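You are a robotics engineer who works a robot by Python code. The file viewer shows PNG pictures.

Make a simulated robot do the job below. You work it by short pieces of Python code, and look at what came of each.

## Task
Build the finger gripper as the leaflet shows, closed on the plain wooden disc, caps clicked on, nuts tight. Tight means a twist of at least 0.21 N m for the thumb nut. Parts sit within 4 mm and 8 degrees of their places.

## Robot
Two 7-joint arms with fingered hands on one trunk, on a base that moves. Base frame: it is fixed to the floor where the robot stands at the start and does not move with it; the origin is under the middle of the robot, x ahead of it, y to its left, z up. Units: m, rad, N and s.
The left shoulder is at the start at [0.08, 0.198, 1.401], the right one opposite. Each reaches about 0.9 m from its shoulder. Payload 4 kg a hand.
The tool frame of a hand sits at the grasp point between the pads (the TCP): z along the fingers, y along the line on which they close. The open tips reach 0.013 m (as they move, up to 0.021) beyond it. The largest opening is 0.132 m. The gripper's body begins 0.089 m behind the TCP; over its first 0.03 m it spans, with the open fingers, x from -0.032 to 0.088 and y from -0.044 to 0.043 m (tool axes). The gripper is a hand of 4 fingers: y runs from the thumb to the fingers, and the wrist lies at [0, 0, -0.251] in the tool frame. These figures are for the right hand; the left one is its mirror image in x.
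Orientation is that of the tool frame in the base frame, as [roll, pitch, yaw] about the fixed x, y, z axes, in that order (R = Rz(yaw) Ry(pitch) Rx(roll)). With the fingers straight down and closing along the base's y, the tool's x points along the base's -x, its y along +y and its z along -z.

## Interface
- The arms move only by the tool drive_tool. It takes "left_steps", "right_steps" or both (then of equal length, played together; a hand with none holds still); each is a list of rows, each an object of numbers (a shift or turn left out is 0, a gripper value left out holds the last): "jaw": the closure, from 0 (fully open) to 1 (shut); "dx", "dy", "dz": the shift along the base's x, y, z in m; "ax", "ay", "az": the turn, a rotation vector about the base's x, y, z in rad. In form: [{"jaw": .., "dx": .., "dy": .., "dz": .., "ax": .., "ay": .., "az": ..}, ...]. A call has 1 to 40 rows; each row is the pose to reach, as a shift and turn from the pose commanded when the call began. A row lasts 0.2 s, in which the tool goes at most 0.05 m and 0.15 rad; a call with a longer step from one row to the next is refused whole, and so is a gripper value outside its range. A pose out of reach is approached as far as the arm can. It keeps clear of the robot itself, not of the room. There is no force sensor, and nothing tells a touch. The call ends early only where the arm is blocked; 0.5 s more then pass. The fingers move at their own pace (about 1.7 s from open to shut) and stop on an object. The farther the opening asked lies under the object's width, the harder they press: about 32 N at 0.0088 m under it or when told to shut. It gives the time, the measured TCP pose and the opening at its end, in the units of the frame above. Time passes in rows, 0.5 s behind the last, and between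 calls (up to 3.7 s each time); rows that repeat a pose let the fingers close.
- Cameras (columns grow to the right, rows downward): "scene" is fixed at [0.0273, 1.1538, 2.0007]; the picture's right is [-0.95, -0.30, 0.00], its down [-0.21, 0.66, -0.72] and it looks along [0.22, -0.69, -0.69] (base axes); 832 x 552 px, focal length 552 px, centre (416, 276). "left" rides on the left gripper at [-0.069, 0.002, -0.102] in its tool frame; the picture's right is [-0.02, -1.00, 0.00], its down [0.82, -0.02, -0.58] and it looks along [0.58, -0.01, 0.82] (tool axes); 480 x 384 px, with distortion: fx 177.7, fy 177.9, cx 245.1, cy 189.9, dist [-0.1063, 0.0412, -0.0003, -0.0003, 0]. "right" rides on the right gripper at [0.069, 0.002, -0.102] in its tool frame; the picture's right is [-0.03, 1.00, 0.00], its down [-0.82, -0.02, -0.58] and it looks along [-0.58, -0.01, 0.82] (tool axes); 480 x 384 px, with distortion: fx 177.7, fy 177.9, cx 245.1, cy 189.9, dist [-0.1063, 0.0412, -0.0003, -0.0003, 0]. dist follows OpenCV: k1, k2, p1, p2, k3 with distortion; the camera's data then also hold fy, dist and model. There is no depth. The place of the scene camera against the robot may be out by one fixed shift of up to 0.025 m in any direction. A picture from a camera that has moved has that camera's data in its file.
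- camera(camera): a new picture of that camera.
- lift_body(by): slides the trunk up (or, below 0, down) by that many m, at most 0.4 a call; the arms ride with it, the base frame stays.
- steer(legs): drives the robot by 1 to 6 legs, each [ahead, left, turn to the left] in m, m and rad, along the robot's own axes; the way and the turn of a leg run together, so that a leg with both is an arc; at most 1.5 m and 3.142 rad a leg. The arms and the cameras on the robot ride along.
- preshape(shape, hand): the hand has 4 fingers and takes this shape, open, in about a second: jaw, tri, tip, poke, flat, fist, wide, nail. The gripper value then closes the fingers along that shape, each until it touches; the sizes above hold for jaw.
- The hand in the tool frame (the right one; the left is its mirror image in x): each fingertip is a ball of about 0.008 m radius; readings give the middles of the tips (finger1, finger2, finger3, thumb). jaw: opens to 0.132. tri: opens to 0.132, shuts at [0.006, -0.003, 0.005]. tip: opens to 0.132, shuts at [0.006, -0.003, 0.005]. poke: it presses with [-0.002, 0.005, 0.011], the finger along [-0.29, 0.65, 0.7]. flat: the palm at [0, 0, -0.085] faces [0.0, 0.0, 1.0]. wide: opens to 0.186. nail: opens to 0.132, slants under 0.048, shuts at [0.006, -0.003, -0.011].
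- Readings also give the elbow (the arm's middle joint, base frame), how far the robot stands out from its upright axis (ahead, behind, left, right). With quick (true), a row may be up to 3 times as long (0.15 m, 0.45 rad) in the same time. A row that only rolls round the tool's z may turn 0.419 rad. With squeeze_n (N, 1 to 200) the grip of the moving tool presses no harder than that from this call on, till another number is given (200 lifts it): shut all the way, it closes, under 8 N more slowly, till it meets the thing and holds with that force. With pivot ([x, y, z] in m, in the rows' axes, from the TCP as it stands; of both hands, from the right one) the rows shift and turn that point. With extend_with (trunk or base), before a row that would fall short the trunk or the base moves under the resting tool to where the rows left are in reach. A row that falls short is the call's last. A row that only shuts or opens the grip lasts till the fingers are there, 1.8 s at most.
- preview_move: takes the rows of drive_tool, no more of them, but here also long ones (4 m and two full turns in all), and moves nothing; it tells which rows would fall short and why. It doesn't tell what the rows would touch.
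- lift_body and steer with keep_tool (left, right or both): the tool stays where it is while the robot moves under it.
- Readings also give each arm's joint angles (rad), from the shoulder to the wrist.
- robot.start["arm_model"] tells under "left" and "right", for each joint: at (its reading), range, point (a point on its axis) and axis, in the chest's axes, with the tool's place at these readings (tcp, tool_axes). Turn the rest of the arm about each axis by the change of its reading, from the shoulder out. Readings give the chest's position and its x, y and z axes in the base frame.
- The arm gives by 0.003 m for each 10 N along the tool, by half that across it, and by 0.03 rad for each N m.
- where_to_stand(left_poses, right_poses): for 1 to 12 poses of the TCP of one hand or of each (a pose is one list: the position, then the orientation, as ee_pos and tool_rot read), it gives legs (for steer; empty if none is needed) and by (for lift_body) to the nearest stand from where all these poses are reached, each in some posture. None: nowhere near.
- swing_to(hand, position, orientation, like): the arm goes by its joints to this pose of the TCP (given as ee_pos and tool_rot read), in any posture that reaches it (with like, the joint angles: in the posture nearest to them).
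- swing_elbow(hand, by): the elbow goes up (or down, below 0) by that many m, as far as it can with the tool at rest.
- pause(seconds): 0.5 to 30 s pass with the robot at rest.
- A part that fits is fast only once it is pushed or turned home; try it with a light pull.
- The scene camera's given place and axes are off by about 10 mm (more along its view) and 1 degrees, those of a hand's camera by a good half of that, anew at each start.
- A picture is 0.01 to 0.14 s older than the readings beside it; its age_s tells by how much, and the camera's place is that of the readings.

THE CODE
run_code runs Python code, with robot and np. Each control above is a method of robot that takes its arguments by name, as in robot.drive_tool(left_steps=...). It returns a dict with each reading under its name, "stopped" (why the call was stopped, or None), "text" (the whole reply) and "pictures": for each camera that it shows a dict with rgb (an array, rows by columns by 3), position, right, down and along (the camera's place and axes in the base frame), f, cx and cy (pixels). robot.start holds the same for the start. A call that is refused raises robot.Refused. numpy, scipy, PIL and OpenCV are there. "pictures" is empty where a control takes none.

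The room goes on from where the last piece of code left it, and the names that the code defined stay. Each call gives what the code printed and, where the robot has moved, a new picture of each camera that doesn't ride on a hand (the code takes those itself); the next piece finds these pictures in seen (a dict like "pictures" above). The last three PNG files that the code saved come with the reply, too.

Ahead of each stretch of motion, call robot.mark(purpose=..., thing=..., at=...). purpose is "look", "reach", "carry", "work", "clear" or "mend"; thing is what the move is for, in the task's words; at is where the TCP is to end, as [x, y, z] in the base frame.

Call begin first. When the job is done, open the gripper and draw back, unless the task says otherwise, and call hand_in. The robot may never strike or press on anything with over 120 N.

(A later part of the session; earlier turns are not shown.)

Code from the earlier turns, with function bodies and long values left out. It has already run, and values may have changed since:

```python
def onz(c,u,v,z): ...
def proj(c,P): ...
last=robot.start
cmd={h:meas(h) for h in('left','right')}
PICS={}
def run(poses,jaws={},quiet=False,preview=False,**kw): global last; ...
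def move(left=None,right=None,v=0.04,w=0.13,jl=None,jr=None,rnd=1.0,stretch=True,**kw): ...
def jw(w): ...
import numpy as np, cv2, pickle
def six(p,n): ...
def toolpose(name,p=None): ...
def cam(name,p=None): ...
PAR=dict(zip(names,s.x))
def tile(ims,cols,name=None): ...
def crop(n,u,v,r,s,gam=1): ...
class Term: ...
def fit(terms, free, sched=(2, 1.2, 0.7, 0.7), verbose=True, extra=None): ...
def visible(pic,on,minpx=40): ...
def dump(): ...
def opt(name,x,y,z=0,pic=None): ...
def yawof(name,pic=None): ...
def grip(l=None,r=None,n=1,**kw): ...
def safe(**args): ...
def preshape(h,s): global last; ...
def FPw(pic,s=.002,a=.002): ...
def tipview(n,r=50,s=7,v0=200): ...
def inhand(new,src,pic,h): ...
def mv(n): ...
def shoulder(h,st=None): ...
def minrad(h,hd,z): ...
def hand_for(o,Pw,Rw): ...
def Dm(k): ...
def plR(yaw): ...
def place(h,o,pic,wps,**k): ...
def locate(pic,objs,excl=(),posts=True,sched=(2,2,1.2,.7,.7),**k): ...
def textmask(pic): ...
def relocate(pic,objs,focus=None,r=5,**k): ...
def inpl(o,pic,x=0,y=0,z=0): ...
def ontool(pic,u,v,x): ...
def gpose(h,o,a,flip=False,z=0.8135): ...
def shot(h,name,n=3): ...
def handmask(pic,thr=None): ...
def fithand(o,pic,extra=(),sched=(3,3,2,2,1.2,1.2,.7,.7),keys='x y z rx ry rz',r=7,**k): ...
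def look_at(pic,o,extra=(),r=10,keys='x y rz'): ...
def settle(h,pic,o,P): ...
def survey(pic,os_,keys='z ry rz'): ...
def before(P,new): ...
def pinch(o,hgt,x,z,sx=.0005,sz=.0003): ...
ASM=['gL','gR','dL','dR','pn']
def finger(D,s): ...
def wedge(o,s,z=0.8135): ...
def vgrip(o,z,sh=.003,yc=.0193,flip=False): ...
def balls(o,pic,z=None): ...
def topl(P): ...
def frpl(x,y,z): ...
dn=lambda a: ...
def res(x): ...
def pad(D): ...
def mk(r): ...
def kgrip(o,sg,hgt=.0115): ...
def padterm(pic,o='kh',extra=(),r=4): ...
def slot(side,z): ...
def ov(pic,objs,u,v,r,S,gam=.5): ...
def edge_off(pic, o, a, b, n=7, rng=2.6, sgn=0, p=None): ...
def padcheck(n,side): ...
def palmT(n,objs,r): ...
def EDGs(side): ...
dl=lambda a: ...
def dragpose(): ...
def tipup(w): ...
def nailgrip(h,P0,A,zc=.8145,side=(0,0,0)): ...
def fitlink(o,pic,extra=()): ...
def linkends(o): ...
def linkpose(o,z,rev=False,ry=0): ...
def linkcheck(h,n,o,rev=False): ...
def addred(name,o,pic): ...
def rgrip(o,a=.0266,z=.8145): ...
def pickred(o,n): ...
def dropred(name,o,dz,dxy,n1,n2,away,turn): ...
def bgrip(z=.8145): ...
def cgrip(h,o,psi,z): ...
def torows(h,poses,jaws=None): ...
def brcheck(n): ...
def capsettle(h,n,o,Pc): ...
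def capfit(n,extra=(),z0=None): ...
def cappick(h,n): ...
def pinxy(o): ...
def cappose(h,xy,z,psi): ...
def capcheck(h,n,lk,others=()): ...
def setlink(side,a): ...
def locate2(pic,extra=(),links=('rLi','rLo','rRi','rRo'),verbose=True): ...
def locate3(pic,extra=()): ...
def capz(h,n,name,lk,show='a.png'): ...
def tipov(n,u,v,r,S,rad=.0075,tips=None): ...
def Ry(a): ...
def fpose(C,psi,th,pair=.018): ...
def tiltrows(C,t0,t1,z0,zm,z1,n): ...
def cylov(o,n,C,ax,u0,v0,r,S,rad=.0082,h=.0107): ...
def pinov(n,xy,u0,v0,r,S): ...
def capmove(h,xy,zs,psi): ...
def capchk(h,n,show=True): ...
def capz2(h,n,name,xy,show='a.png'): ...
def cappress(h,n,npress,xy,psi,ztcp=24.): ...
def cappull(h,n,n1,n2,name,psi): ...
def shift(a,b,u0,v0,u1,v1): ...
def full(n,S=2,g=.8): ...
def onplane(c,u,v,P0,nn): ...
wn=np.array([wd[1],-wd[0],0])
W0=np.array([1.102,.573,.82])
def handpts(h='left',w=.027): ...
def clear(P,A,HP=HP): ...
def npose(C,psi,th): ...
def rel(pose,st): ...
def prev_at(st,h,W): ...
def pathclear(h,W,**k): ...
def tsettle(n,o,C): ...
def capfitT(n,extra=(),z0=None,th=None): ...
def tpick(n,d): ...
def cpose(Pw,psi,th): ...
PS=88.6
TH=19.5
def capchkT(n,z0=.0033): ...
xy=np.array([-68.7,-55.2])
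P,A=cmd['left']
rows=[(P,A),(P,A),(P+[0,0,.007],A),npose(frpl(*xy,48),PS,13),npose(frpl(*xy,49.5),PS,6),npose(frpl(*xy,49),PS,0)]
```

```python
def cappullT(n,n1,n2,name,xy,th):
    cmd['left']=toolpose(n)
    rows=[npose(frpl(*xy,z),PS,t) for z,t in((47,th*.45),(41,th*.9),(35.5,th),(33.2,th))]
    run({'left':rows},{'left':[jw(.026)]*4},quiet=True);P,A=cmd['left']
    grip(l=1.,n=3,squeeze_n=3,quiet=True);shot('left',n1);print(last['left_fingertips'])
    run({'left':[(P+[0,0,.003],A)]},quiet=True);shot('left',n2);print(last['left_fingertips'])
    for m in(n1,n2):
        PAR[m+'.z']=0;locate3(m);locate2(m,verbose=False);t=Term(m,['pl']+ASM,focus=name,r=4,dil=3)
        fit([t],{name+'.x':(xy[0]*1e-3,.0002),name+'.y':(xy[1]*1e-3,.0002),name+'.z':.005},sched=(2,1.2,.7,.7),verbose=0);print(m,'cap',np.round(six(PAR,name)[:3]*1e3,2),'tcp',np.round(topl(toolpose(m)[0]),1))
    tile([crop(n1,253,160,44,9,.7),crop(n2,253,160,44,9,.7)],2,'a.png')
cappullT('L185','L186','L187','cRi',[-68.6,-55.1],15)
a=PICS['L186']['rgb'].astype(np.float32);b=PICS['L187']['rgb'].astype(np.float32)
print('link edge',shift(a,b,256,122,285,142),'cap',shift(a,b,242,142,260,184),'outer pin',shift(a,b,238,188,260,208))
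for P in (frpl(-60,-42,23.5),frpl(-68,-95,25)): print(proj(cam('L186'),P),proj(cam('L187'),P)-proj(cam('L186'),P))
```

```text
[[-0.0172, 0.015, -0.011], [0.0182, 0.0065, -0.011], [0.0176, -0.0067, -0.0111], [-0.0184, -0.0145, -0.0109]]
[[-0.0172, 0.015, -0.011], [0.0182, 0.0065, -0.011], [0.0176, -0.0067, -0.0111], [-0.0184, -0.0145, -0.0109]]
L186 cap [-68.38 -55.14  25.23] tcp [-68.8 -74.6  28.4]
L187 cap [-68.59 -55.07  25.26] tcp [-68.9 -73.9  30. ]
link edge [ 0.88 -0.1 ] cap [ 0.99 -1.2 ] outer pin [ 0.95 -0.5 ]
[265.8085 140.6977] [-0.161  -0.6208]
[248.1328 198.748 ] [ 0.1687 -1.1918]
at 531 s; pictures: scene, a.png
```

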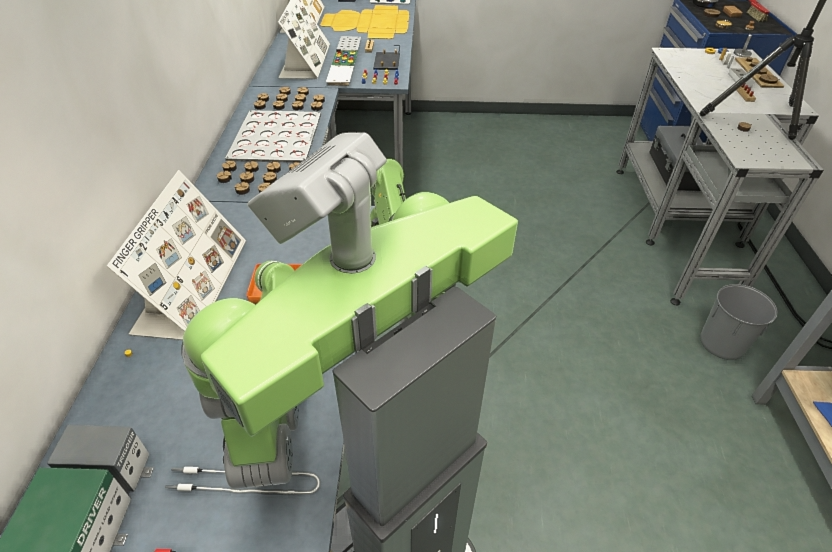

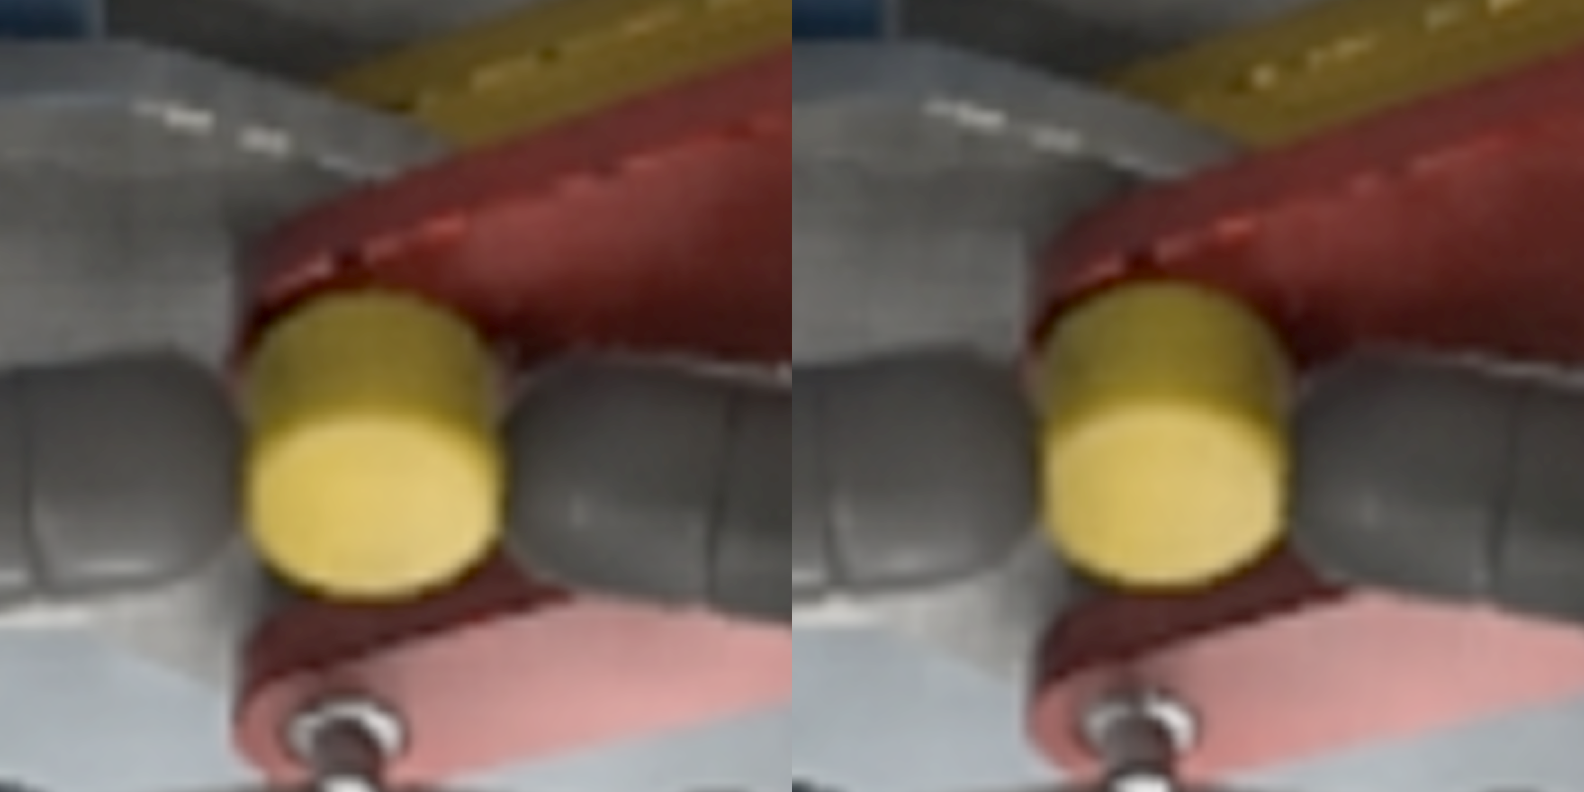

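```python
PAR['cRi.z']=.0242;P,A=cmd['left']
PS,TH=170,21
shiftv=opt('cap2',0,0)-np.array([.9766,.4717,.8202]);print(shiftv)
cm=cmd['left'];t=look_at('L175','cap1',keys='x y');cmd['left']=cm
c1=opt('cap1',0,0)+[0,0,.0083]
robot.mark(purpose='clear',thing='cap',at=list(P+[0,0,.03]))
run({'left':[(P+[0,0,z],A) for z in(-.002,-.002,.006)]},{'left':[jw(.027)]*3},quiet=True)
robot.mark(purpose='reach',thing='cap',at=[float(x) for x in npose(c1,PS,TH)[0]])
W=[(P+[0,0,.035],A),npose([.78,.45,.905],115,18),npose([.95,.535,.885],160,21),npose(c1+[-.014,.004,.024],PS,TH)]
pathclear('left',W)
safe(left=W,v=.04,w=.14)
n='L188';shot('left',n);t=look_at(n,'cap1',keys='x y')
tile([full(n,1.9),t.show(S=10)],2,'a.png')
```

```text
[ 0.0015 -0.0015 -0.    ]
cap1 [1039.1  505.9] yaw 0.0 dz -0.5 q 0.84
min wall, leaflet, table [35.746 34.841  0.024]
t 535.2 stopped None base [0.2876, 0.6048, -0.508] chest z 1.2695
  left [1.0453 0.5068 0.8517] rot [-3.137, -0.369, -0.177] w 0.0271 err mm [-0.2  0.5  3. ] deg [ 0.22 -0.18 -0.05] q [0.106, 0.433, 0.667, 0.634, 0.405, -1.637, -0.85]
  right [0.4757 0.032  0.953 ] rot [3.139, 0.0, -1.922] w 0.0241 err mm [-2.  -1.5  0.2] deg [ 0.07 -0.15  0.  ] q [0.529, -0.288, 1.688, 0.583, 2.061, 2.62, -1.766]
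cap1 [1038.7  505.7] yaw 0.0 dz -0.6 q 0.86
at 535 s; pictures: scene, a.png
```

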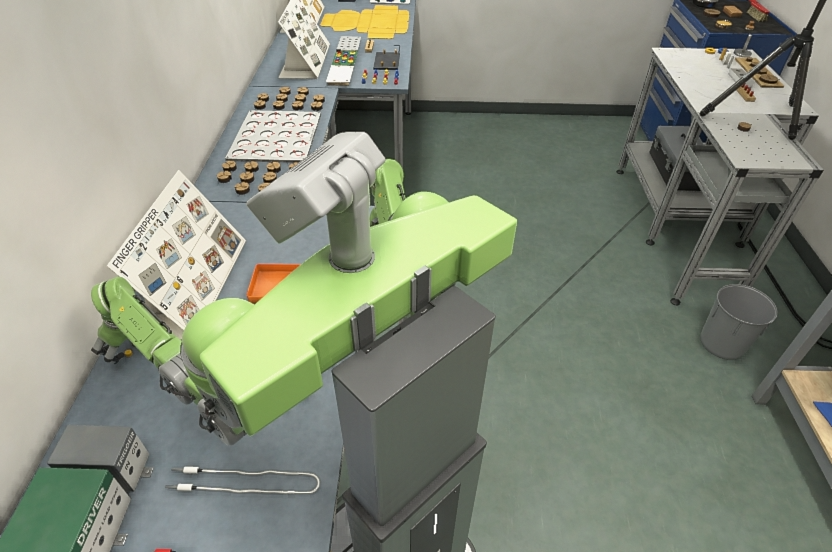

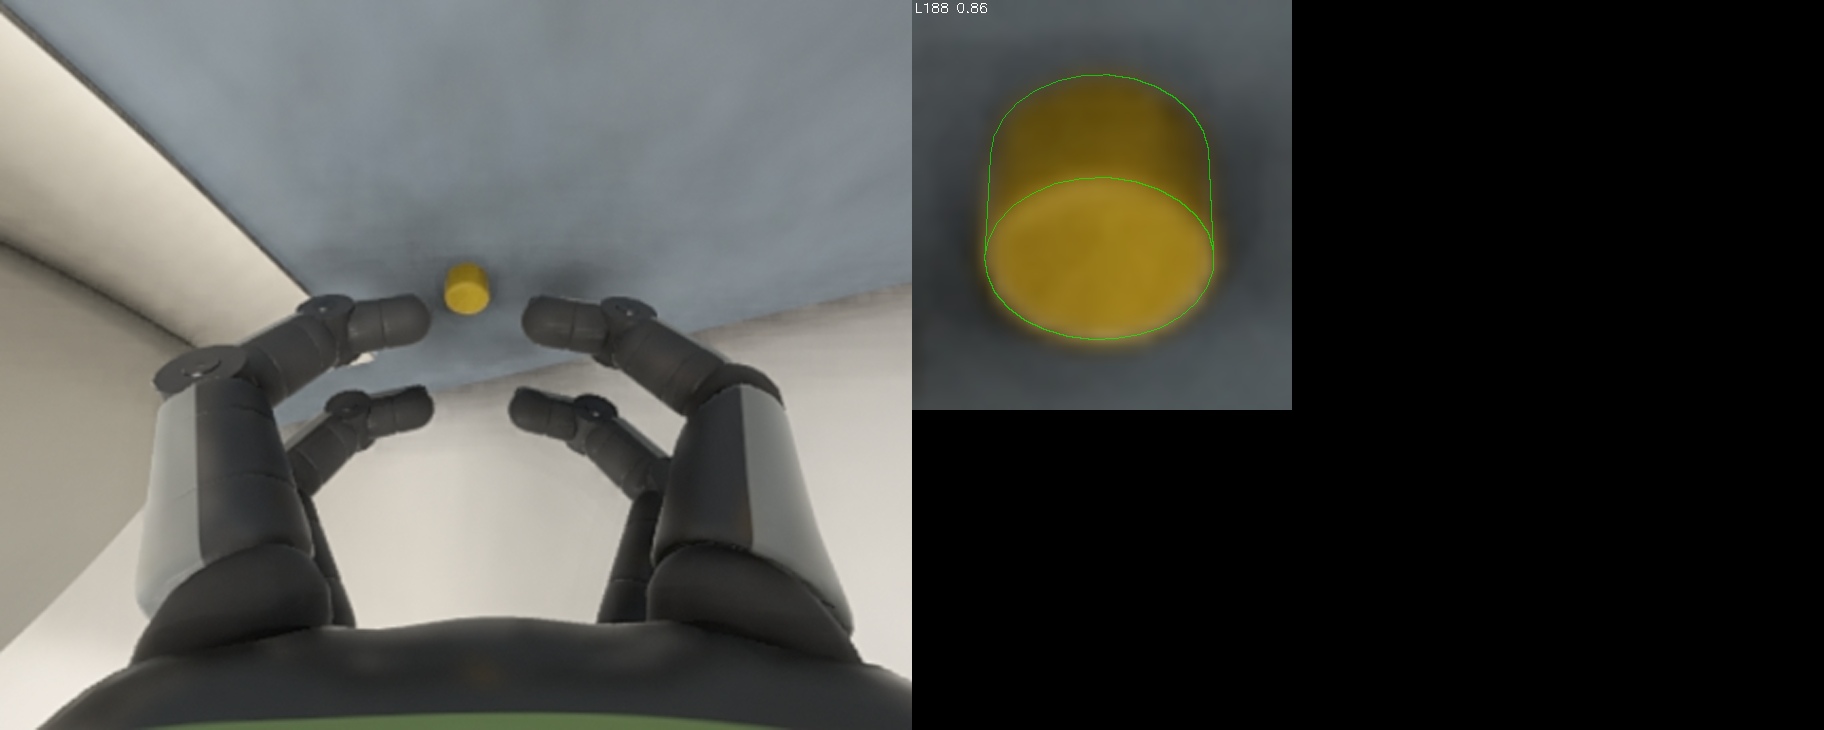

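```python
c=cam('L188');dw=[float((onz(c,u_/1.9,v_/1.9,.8202)-W0)@wn) for u_,v_ in((900,286),(720,324),(480,378))];print(np.round(dw,4))
c1=opt('cap1',0,0)+[0,0,.0085];print(clear(*npose(c1,PS,TH)))
if min(dw)>-.01:
    move(left=[npose(c1+[-.003,.0005,.008],PS,TH),npose(c1,PS,TH)],v=.012,quiet=True)
    t=tsettle('L189','cap1',c1)
    tile([tipov('L189',253,175,45,9),t.show(S=10)],2,'a.png')
```

```text
[-0.0002 -0.0033 -0.0065]
(np.float64(23.861521008756917), np.float64(26.908535259854357), np.float64(0.0004789086644806373))
ball rel cap (toward camera, left, up) [-0.5  1.5  8.8] corr [-0.  -0.4  0.4] q 0.85 ch [  21.6   -1.5    3.     3.9   20.9 -169.4] [[-0.0183, 0.0205, -0.0111], [0.0184, 0.0215, -0.0111], [0.0173, -0.0205, -0.0115], [-0.0192, -0.021, -0.0109]]
at 537 s; pictures: scene, a.png
```

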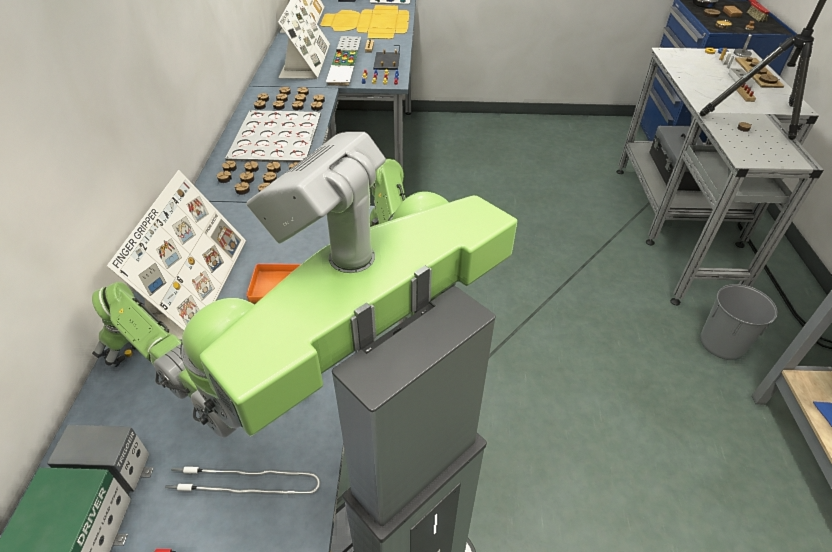

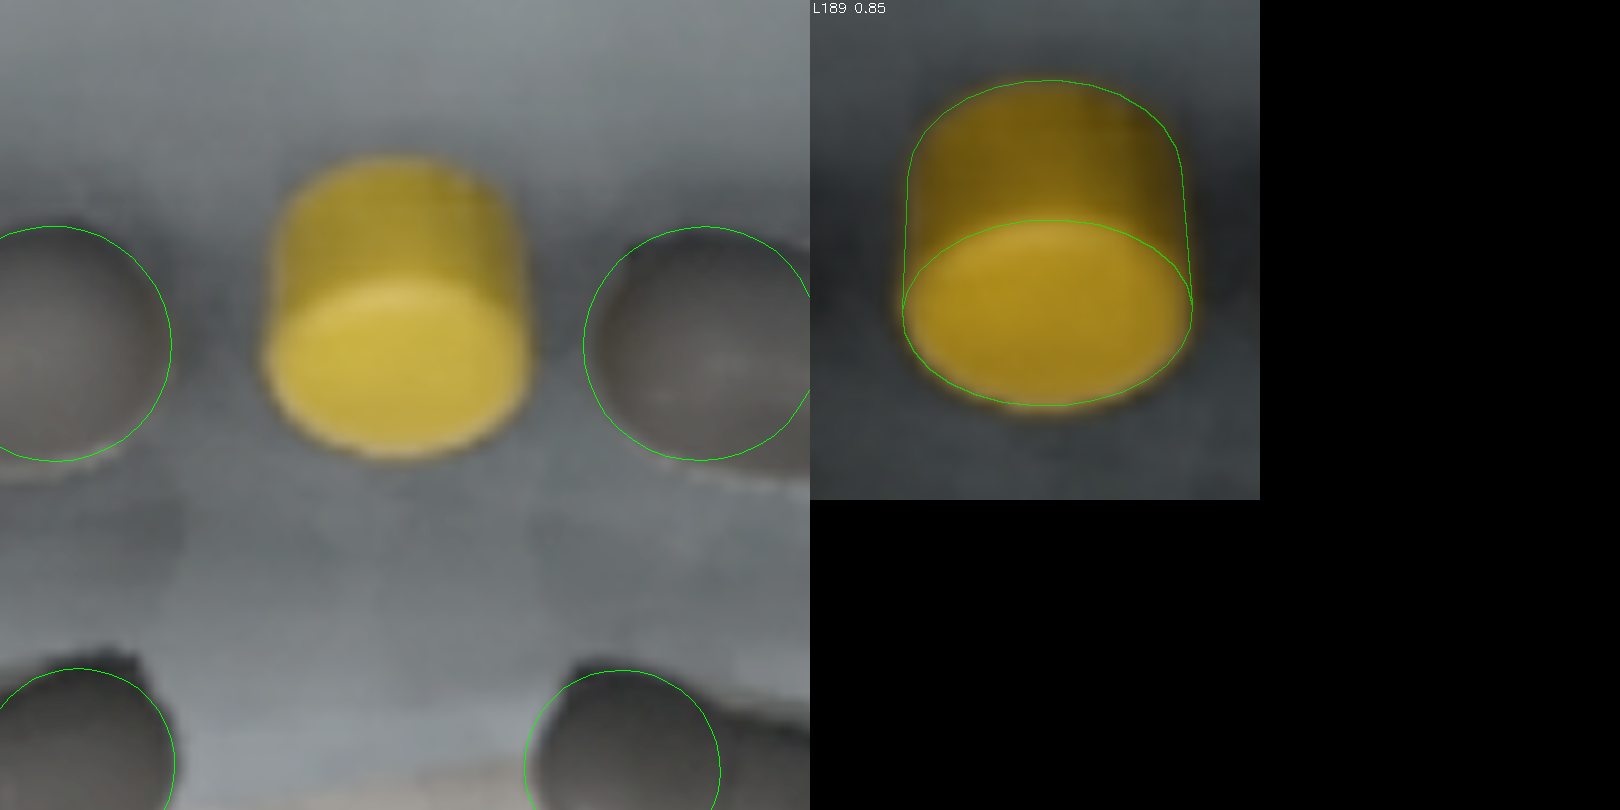

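```python
tpick('L190',[1.0,-1.1,-.2])
```

```text
0.0076 [[-0.0173, 0.0139, -0.0107], [0.0184, 0.0059, -0.0123], [0.0178, -0.0055, -0.0113], [-0.0177, -0.0145, -0.0107]]
ch L190 [20.93 -0.65  2.45] [  1.6 -19.3] q 0.83
at 540 s; pictures: scene, a.png
```

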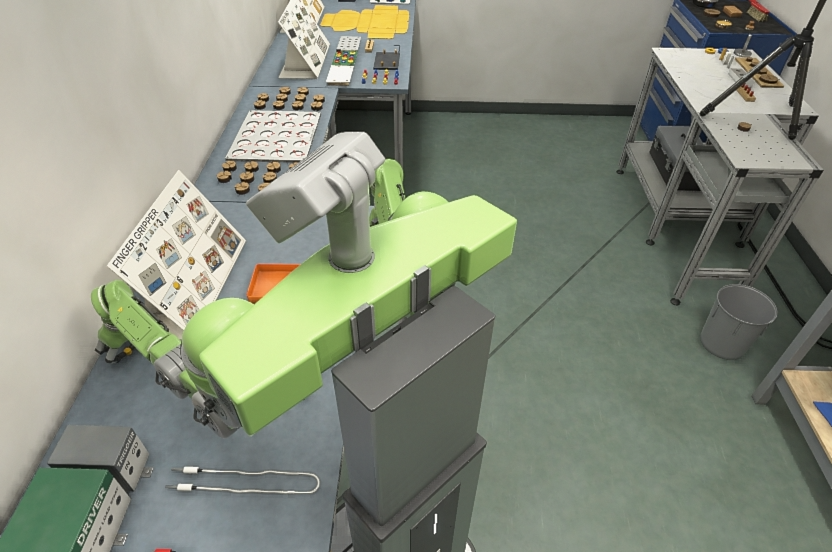

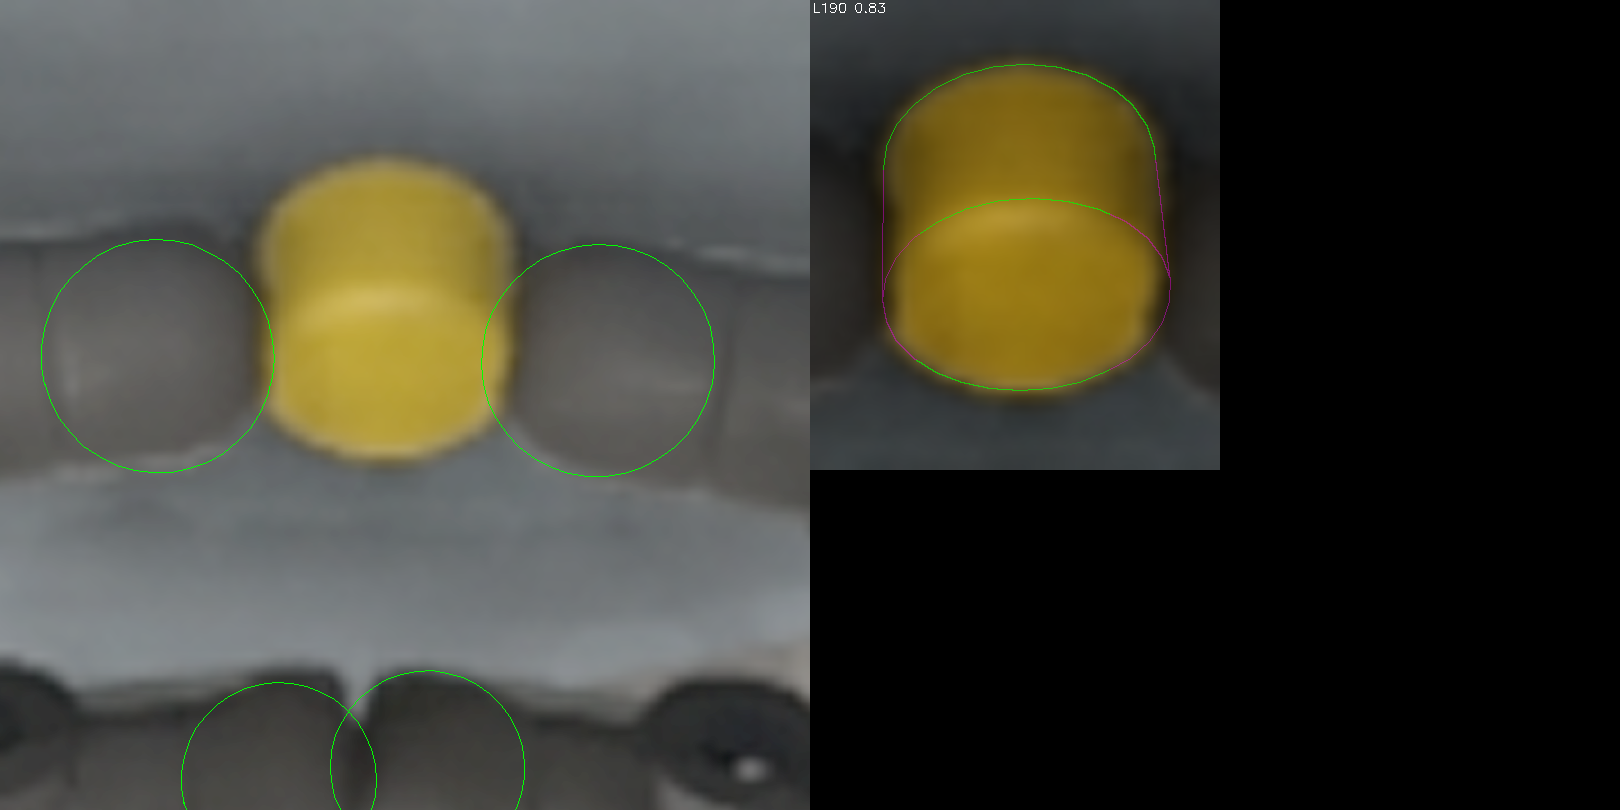

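```python
xyRo=pinxy('rRo');print(xyRo);PS,TH=88.6,20
robot.mark(purpose='carry',thing='cap',at=[float(x) for x in cpose(frpl(*xyRo,27),PS,TH)[0]])
W=[cpose([.975,.523,.835],160,21),cpose([.895,.505,.85],135,20),cpose([.79,.435,.877],112,20),cpose([.69,.335,.881],96,20),cpose(frpl(*xyRo,50),PS,TH)];pathclear('left',W)
safe(left=W,v=.0135,rnd=2);print(last['left_fingertips'])
n='L191';shot('left',n);PAR[n+'.z']=0;locate3(n,['ch']);locate2(n,['ch']);t=capfitT(n,['pl']+ASM,z0=.0026)
print('cap',inpl('ch',n),'link end',np.round(pinxy('rRo'),2),'err',np.round((toolpose(n)[0]-cmd['left'][0])*1e3,1))
tile([crop(n,253,130,100,4,.9),ov(n,['pl']+ASM+['ch'],253,130,100,4,.9)],2,'a.png')
tile([pinov(n,pinxy('rRo'),251,134,14,28)],1,'b.png')
```

```text
[-67.7438 -96.8851]
min wall, leaflet, table [25.781 29.616  0.009]
t 549.0 stopped None base [0.2876, 0.6048, -0.508] chest z 1.2678
  left [0.6232 0.2621 0.8849] rot [3.137, -0.349, -1.586] w 0.0075 err mm [ 0.5 -0.4 -0.9] deg [0.01 0.25 0.44] q [-0.646, -0.166, 1.103, 1.047, 0.834, -2.049, -1.278]
  right [0.4755 0.03   0.9517] rot [3.139, 0.002, -1.922] w 0.0241 err mm [-2.2 -3.5 -1.1] deg [ 0.18 -0.19  0.  ] q [0.527, -0.281, 1.684, 0.583, 2.049, 2.634, -1.777]
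[[-0.0173, 0.0139, -0.0107], [0.0184, 0.0059, -0.0123], [0.0178, -0.0055, -0.0113], [-0.0177, -0.0145, -0.0107]]
L191 corr [ 0.5  2.2  0.1  0.1 -0.2 -3.6] [0.63, 0.74, 0.76, 0.62] {'rRi': 203.8, 'rRo': 205.06}
ch L191 [20.98 -0.49  2.62] [  0.  -22.4] q 0.87
cap (array([-66.98, -94.89,  49.33]), array([ 0.26, -2.45, 90.23])) link end [-68.16 -96.01] err [ 1.1  1.9 -0.8]
at 549 s; pictures: scene, a.png, b.png
```

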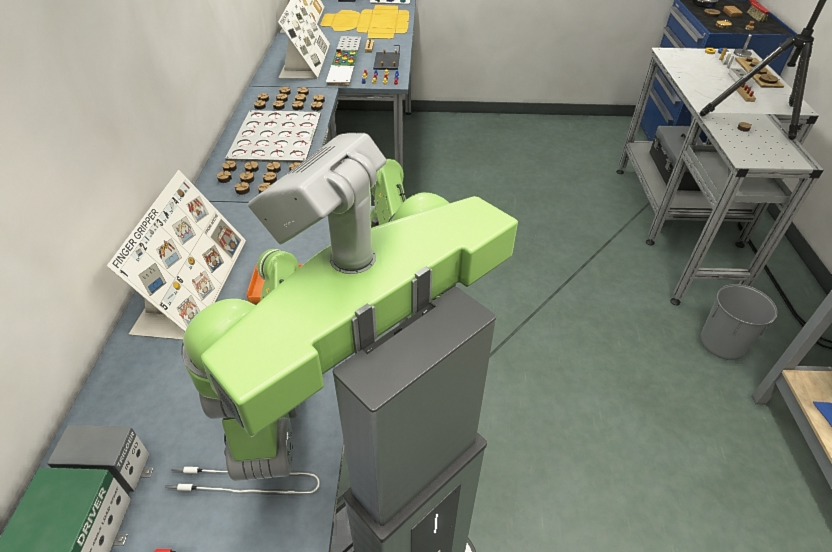

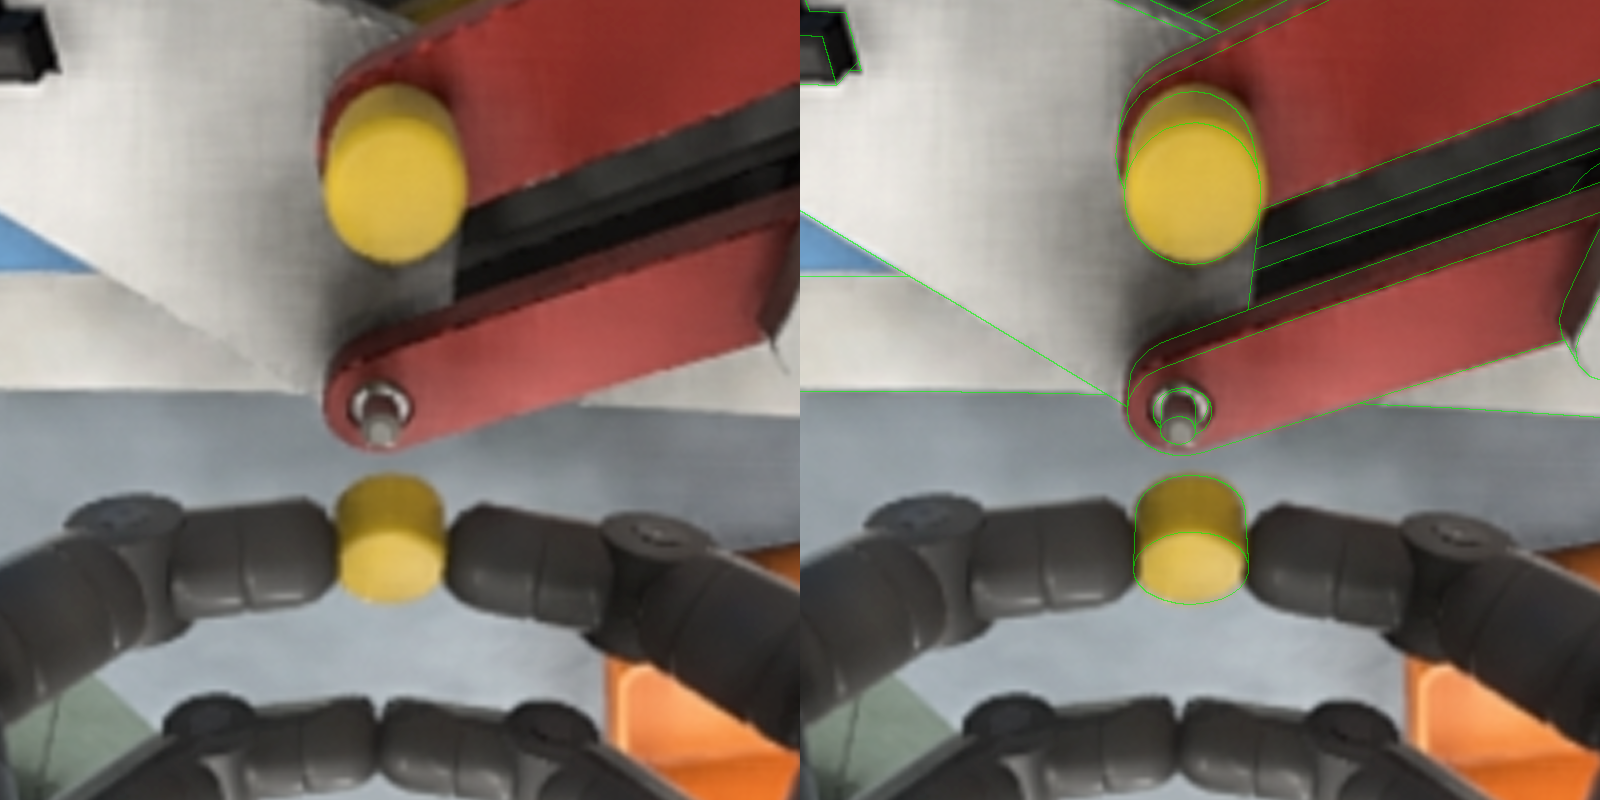

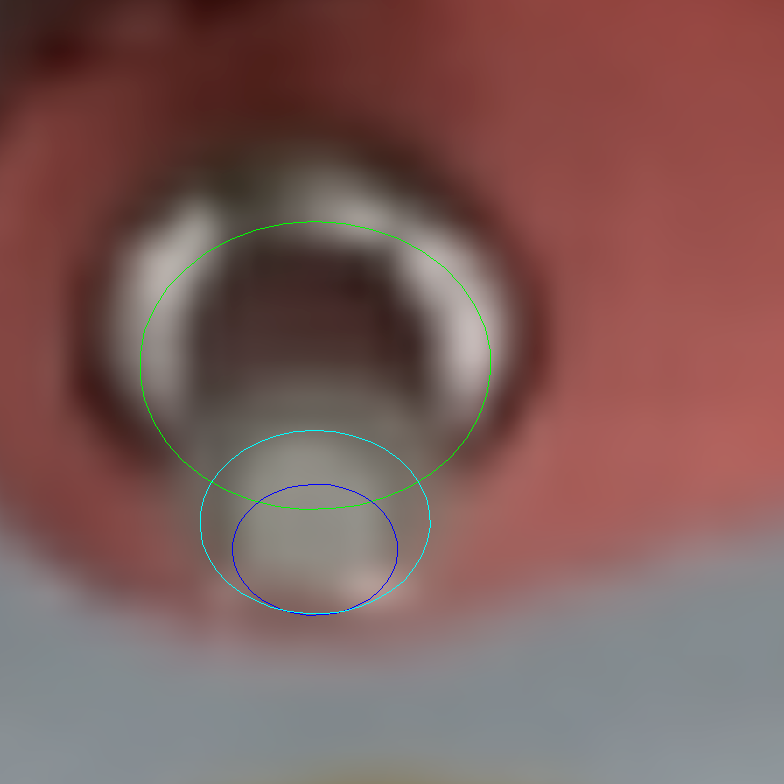

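```python
xy=np.array([-68.25,-95.25]);cmd['left']=toolpose('L191');TH=21.3
run({'left':[cpose(frpl(*xy,z),PS,TH) for z in(43,37,33.5)]},quiet=True);capchkT('L192',.0026)
tile([pinov('L191',xy,251,134,14,28),pinov('L192',xy,251,150,14,28)],2,'b.png')
```

```text
L192 corr [ 0.7  1.9 -0.3  4.9 -2.9 -2.6] [0.56, 0.6, 0.6, 0.62] {'rRi': 203.57, 'rRo': 204.57}
ch L192 [21.15 -0.41  2.74] [  1.4 -22.8] q 0.86
cap (array([-68.57, -96.39,  33.14]), array([ 1.09, -1.8 , 90.01])) err [-0.3 -1.4 -0.5] meas err [-1.  -3.2 -0.2] [[-0.0173, 0.0139, -0.0107], [0.0184, 0.0059, -0.0123], [0.0178, -0.0055, -0.0113], [-0.0177, -0.0145, -0.0107]]
at 550 s; pictures: scene, a.png, b.png
```

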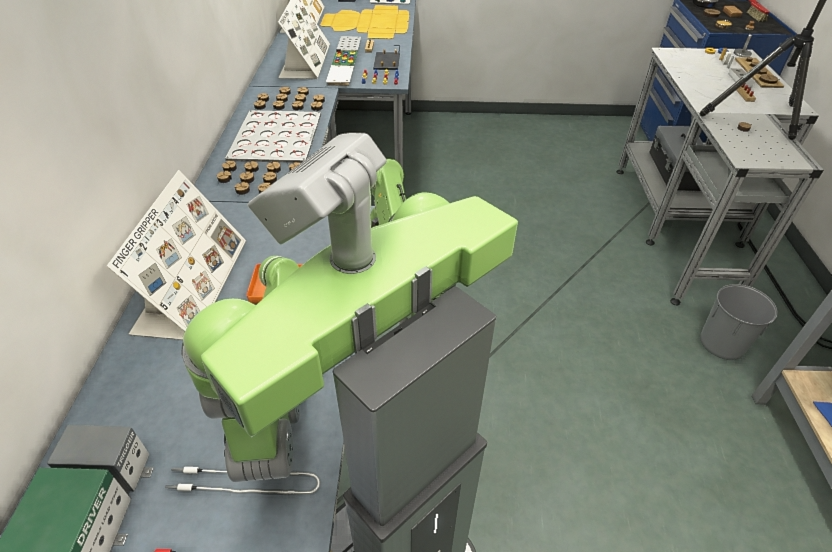

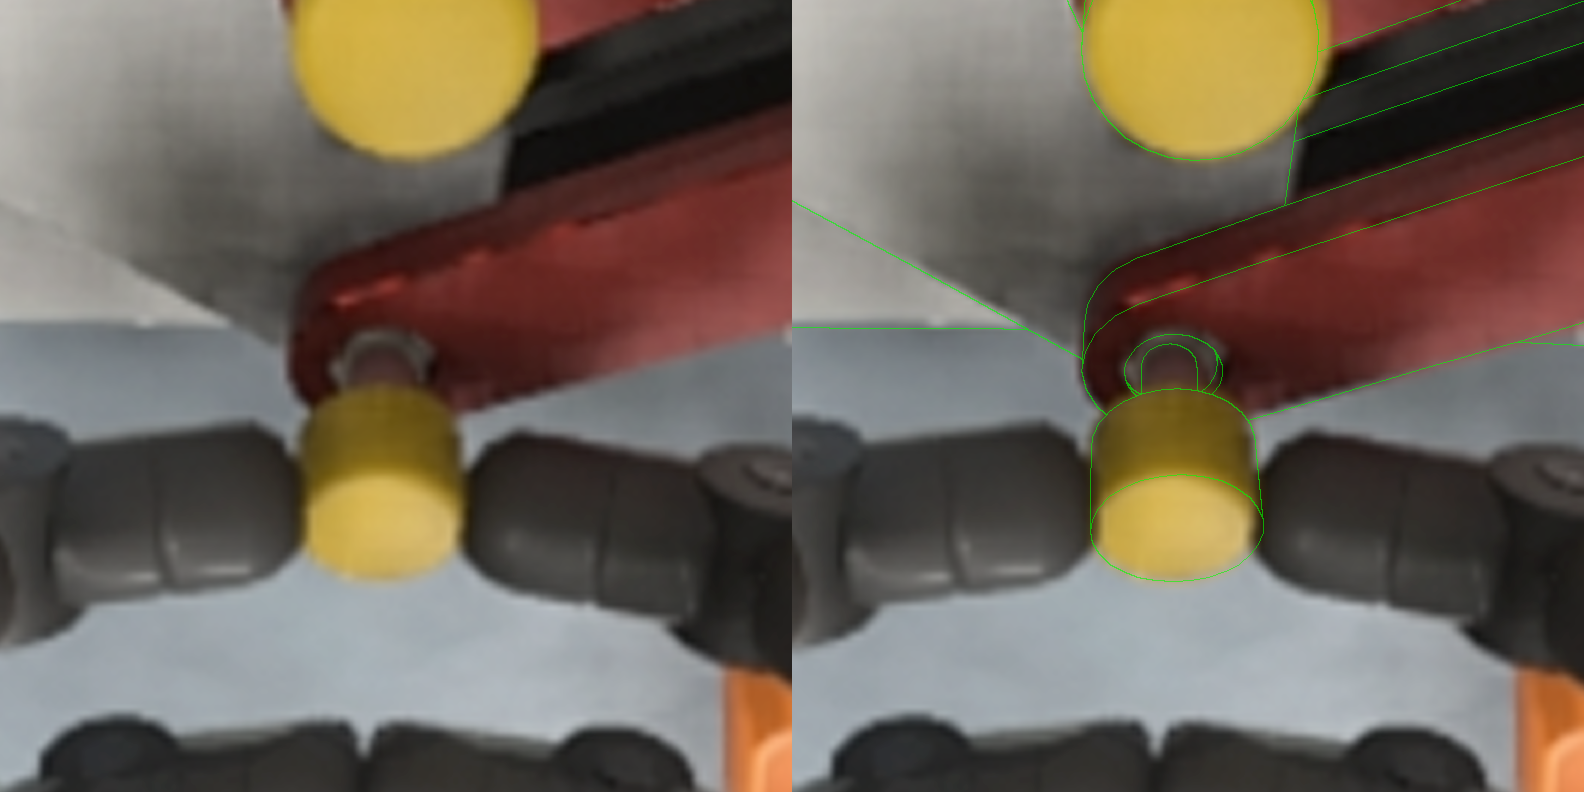

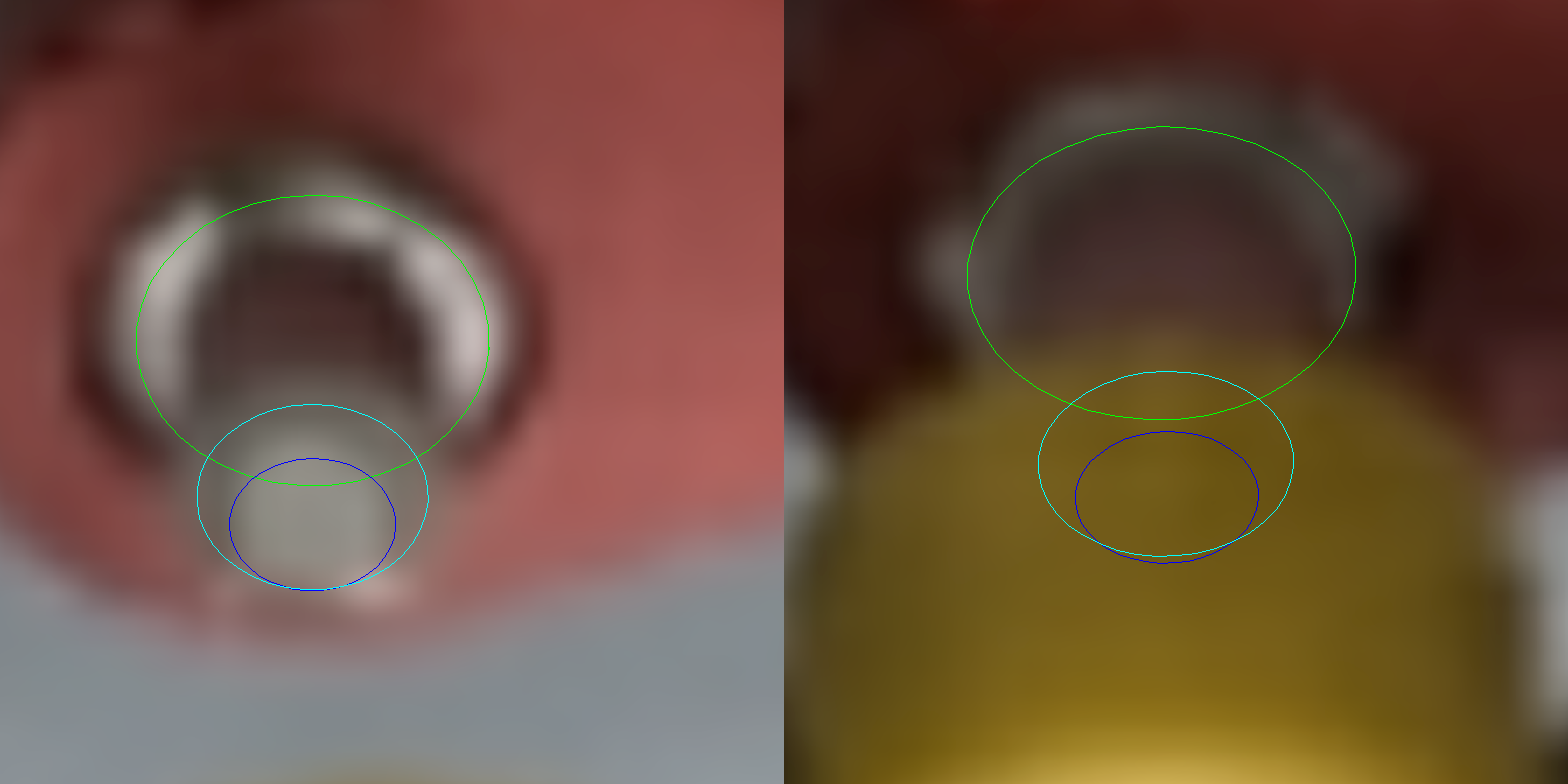

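```python
cmd['left']=toolpose('L192');xy=np.array([-68.3,-95.05])
run({'left':[cpose(frpl(*xy,z),PS,TH) for z in(33,31.5,28.5,27)]},quiet=True);capchkT('L193',.0028)
```

```text
L193 corr [-0.1  2.6  0.   5.  -2.6 -0.7] [0.54, 0.61, 0.67, 0.63] {'rRi': 203.8, 'rRo': 204.7}
ch L193 [21.2  -0.47  3.1 ] [ -0. -23.] q 0.86
cap (array([-68.7 , -94.53,  26.7 ]), array([ 0.04, -2.02, 90.07])) err [-0.4  0.3 -0.7] meas err [-0.3 -2.2 -0.7] [[-0.0186, 0.0133, -0.0104], [0.0184, 0.0059, -0.0123], [0.0178, -0.0055, -0.0113], [-0.018, -0.0139, -0.0103]]
at 551 s; pictures: scene, a.png
```

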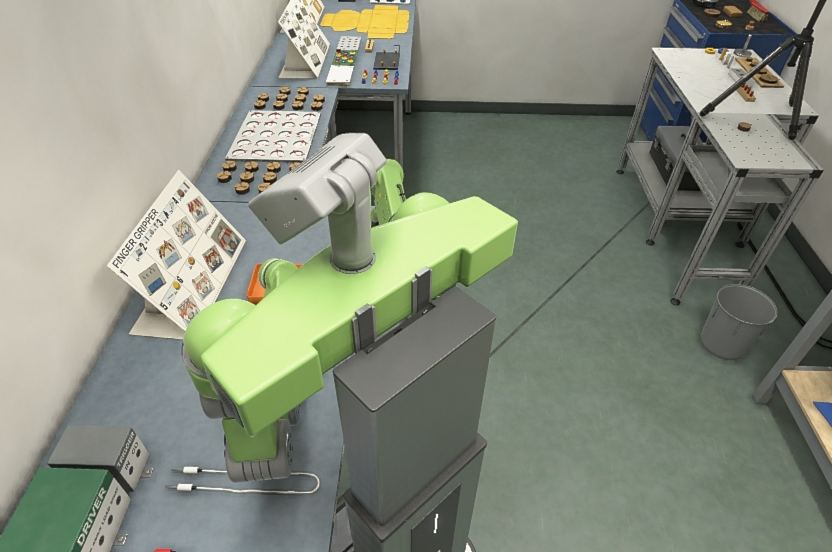

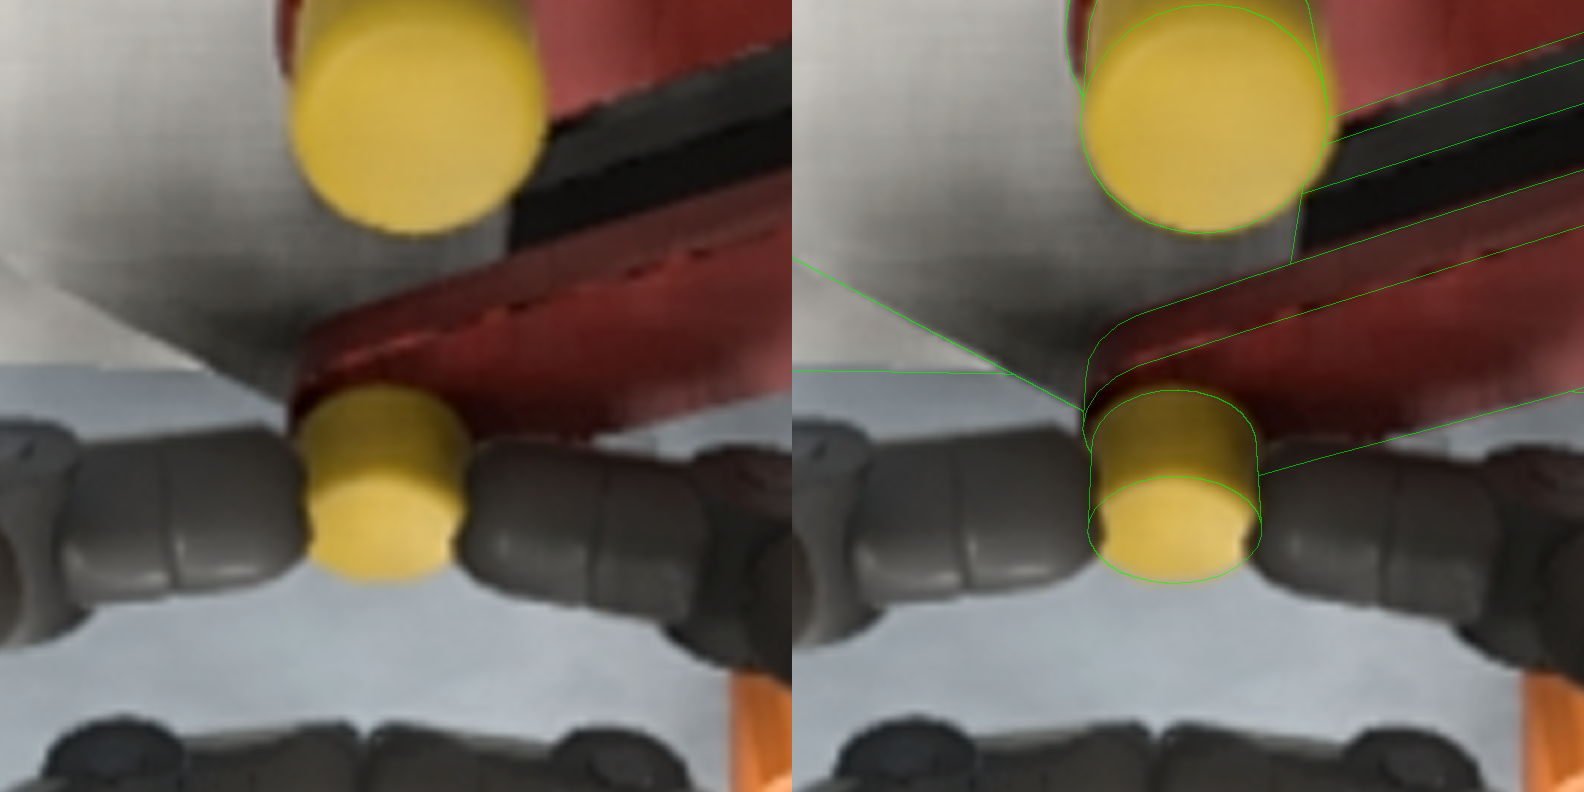

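```python
cmd['left']=toolpose('L193');P,A=cmd['left']
robot.mark(purpose='work',thing='cap',at=[float(x) for x in npose(frpl(*xy,35),PS,0)[0]])
rows=[(P,A),(P,A),(P+[0,0,.007],A),npose(frpl(*xy,48),PS,14),npose(frpl(*xy,49.5),PS,7),npose(frpl(*xy,49),PS,0)]
run({'left':rows},{'left':[jw(.023)]*6},quiet=True)
capz2('left','L194','cRo',xy)
```

```text
L194 corr [ 1.2  0.3 -0.5  3.4  2.4 -3.3] [0.56, 0.73, 0.66, 0.65] {'rRi': 204.25, 'rRo': 205.07}
cRo.x=-68.23(0.06|-0.04) cRo.y=-95.22(0.12|0.06) cRo.z=27.02(0.23|0.03)
q [('L194', 0.75)]
tcp [ -68.1023 -113.8241   37.782 ]
at 554 s; pictures: scene, a.png
```

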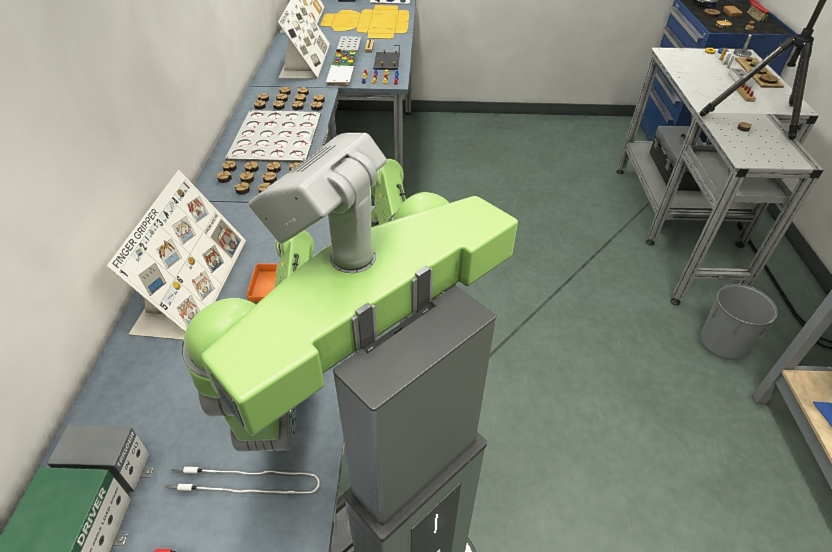

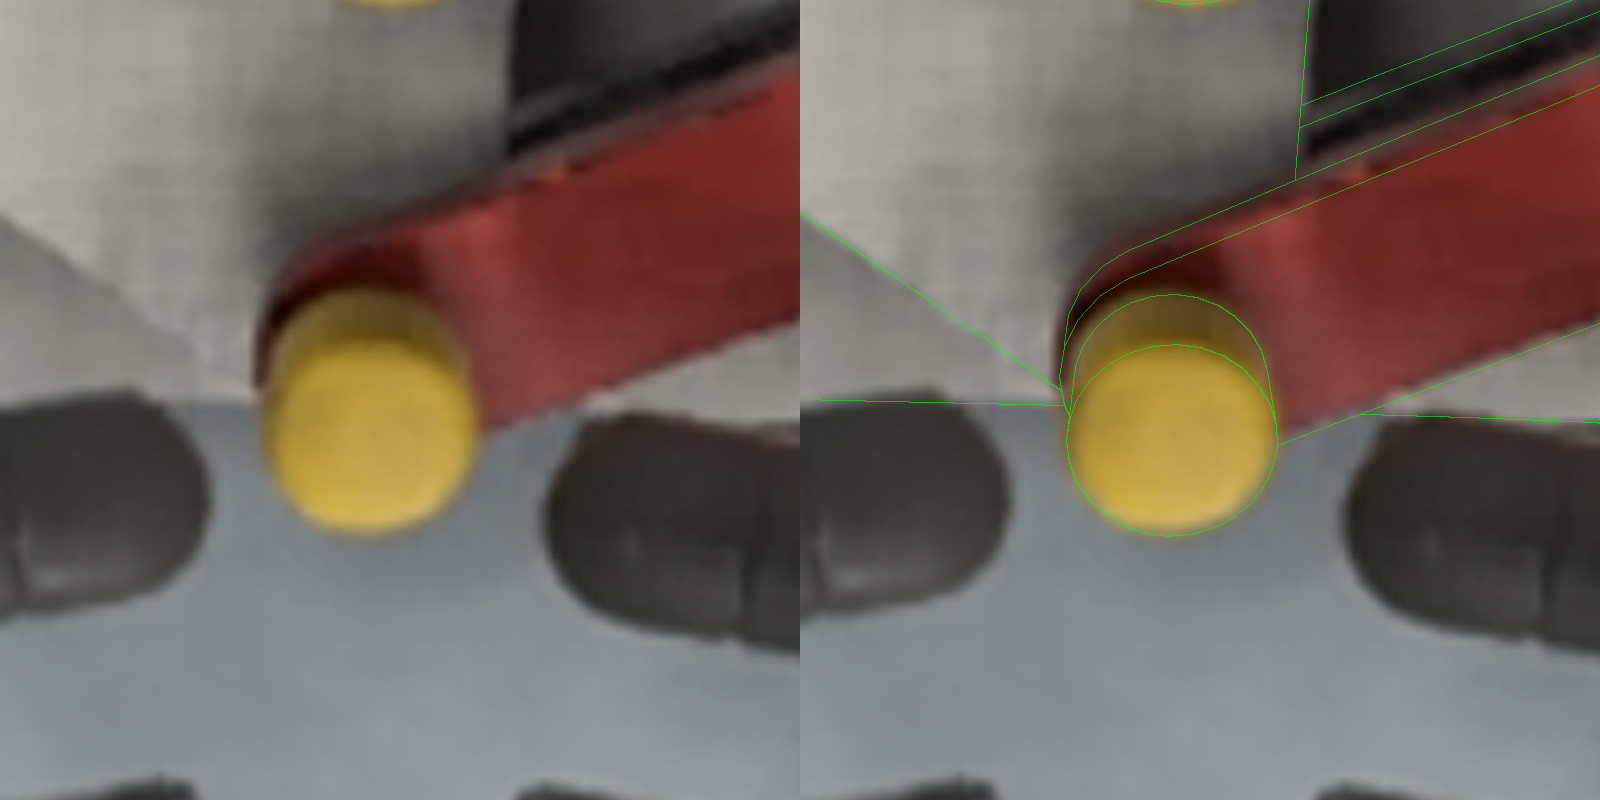

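```python
cappress('left','L194','L195',[-68.3,-95.0],PS,ztcp=23.5)
capz2('left','L196','cRo',xy)
tile([crop('L194',253,155,30,14,.9),crop('L196',253,155,30,14,.9)],2,'b.png')
```

```text
press err [-1.2 -1.8  8.6]
L196 corr [ 0.8  0.9  0.8 -0.9  1.7 -3.5] [0.57, 0.74, 0.71, 0.69] {'rRi': 204.42, 'rRo': 205.27}
cRo.x=-68.38(0.07|-0.02) cRo.y=-95.29(0.12|0.02) cRo.z=25.42(0.26|-0.04)
q [('L196', 0.78)]
tcp [ -68.7157 -113.0987   39.5574]
at 557 s; pictures: scene, a.png, b.png
```

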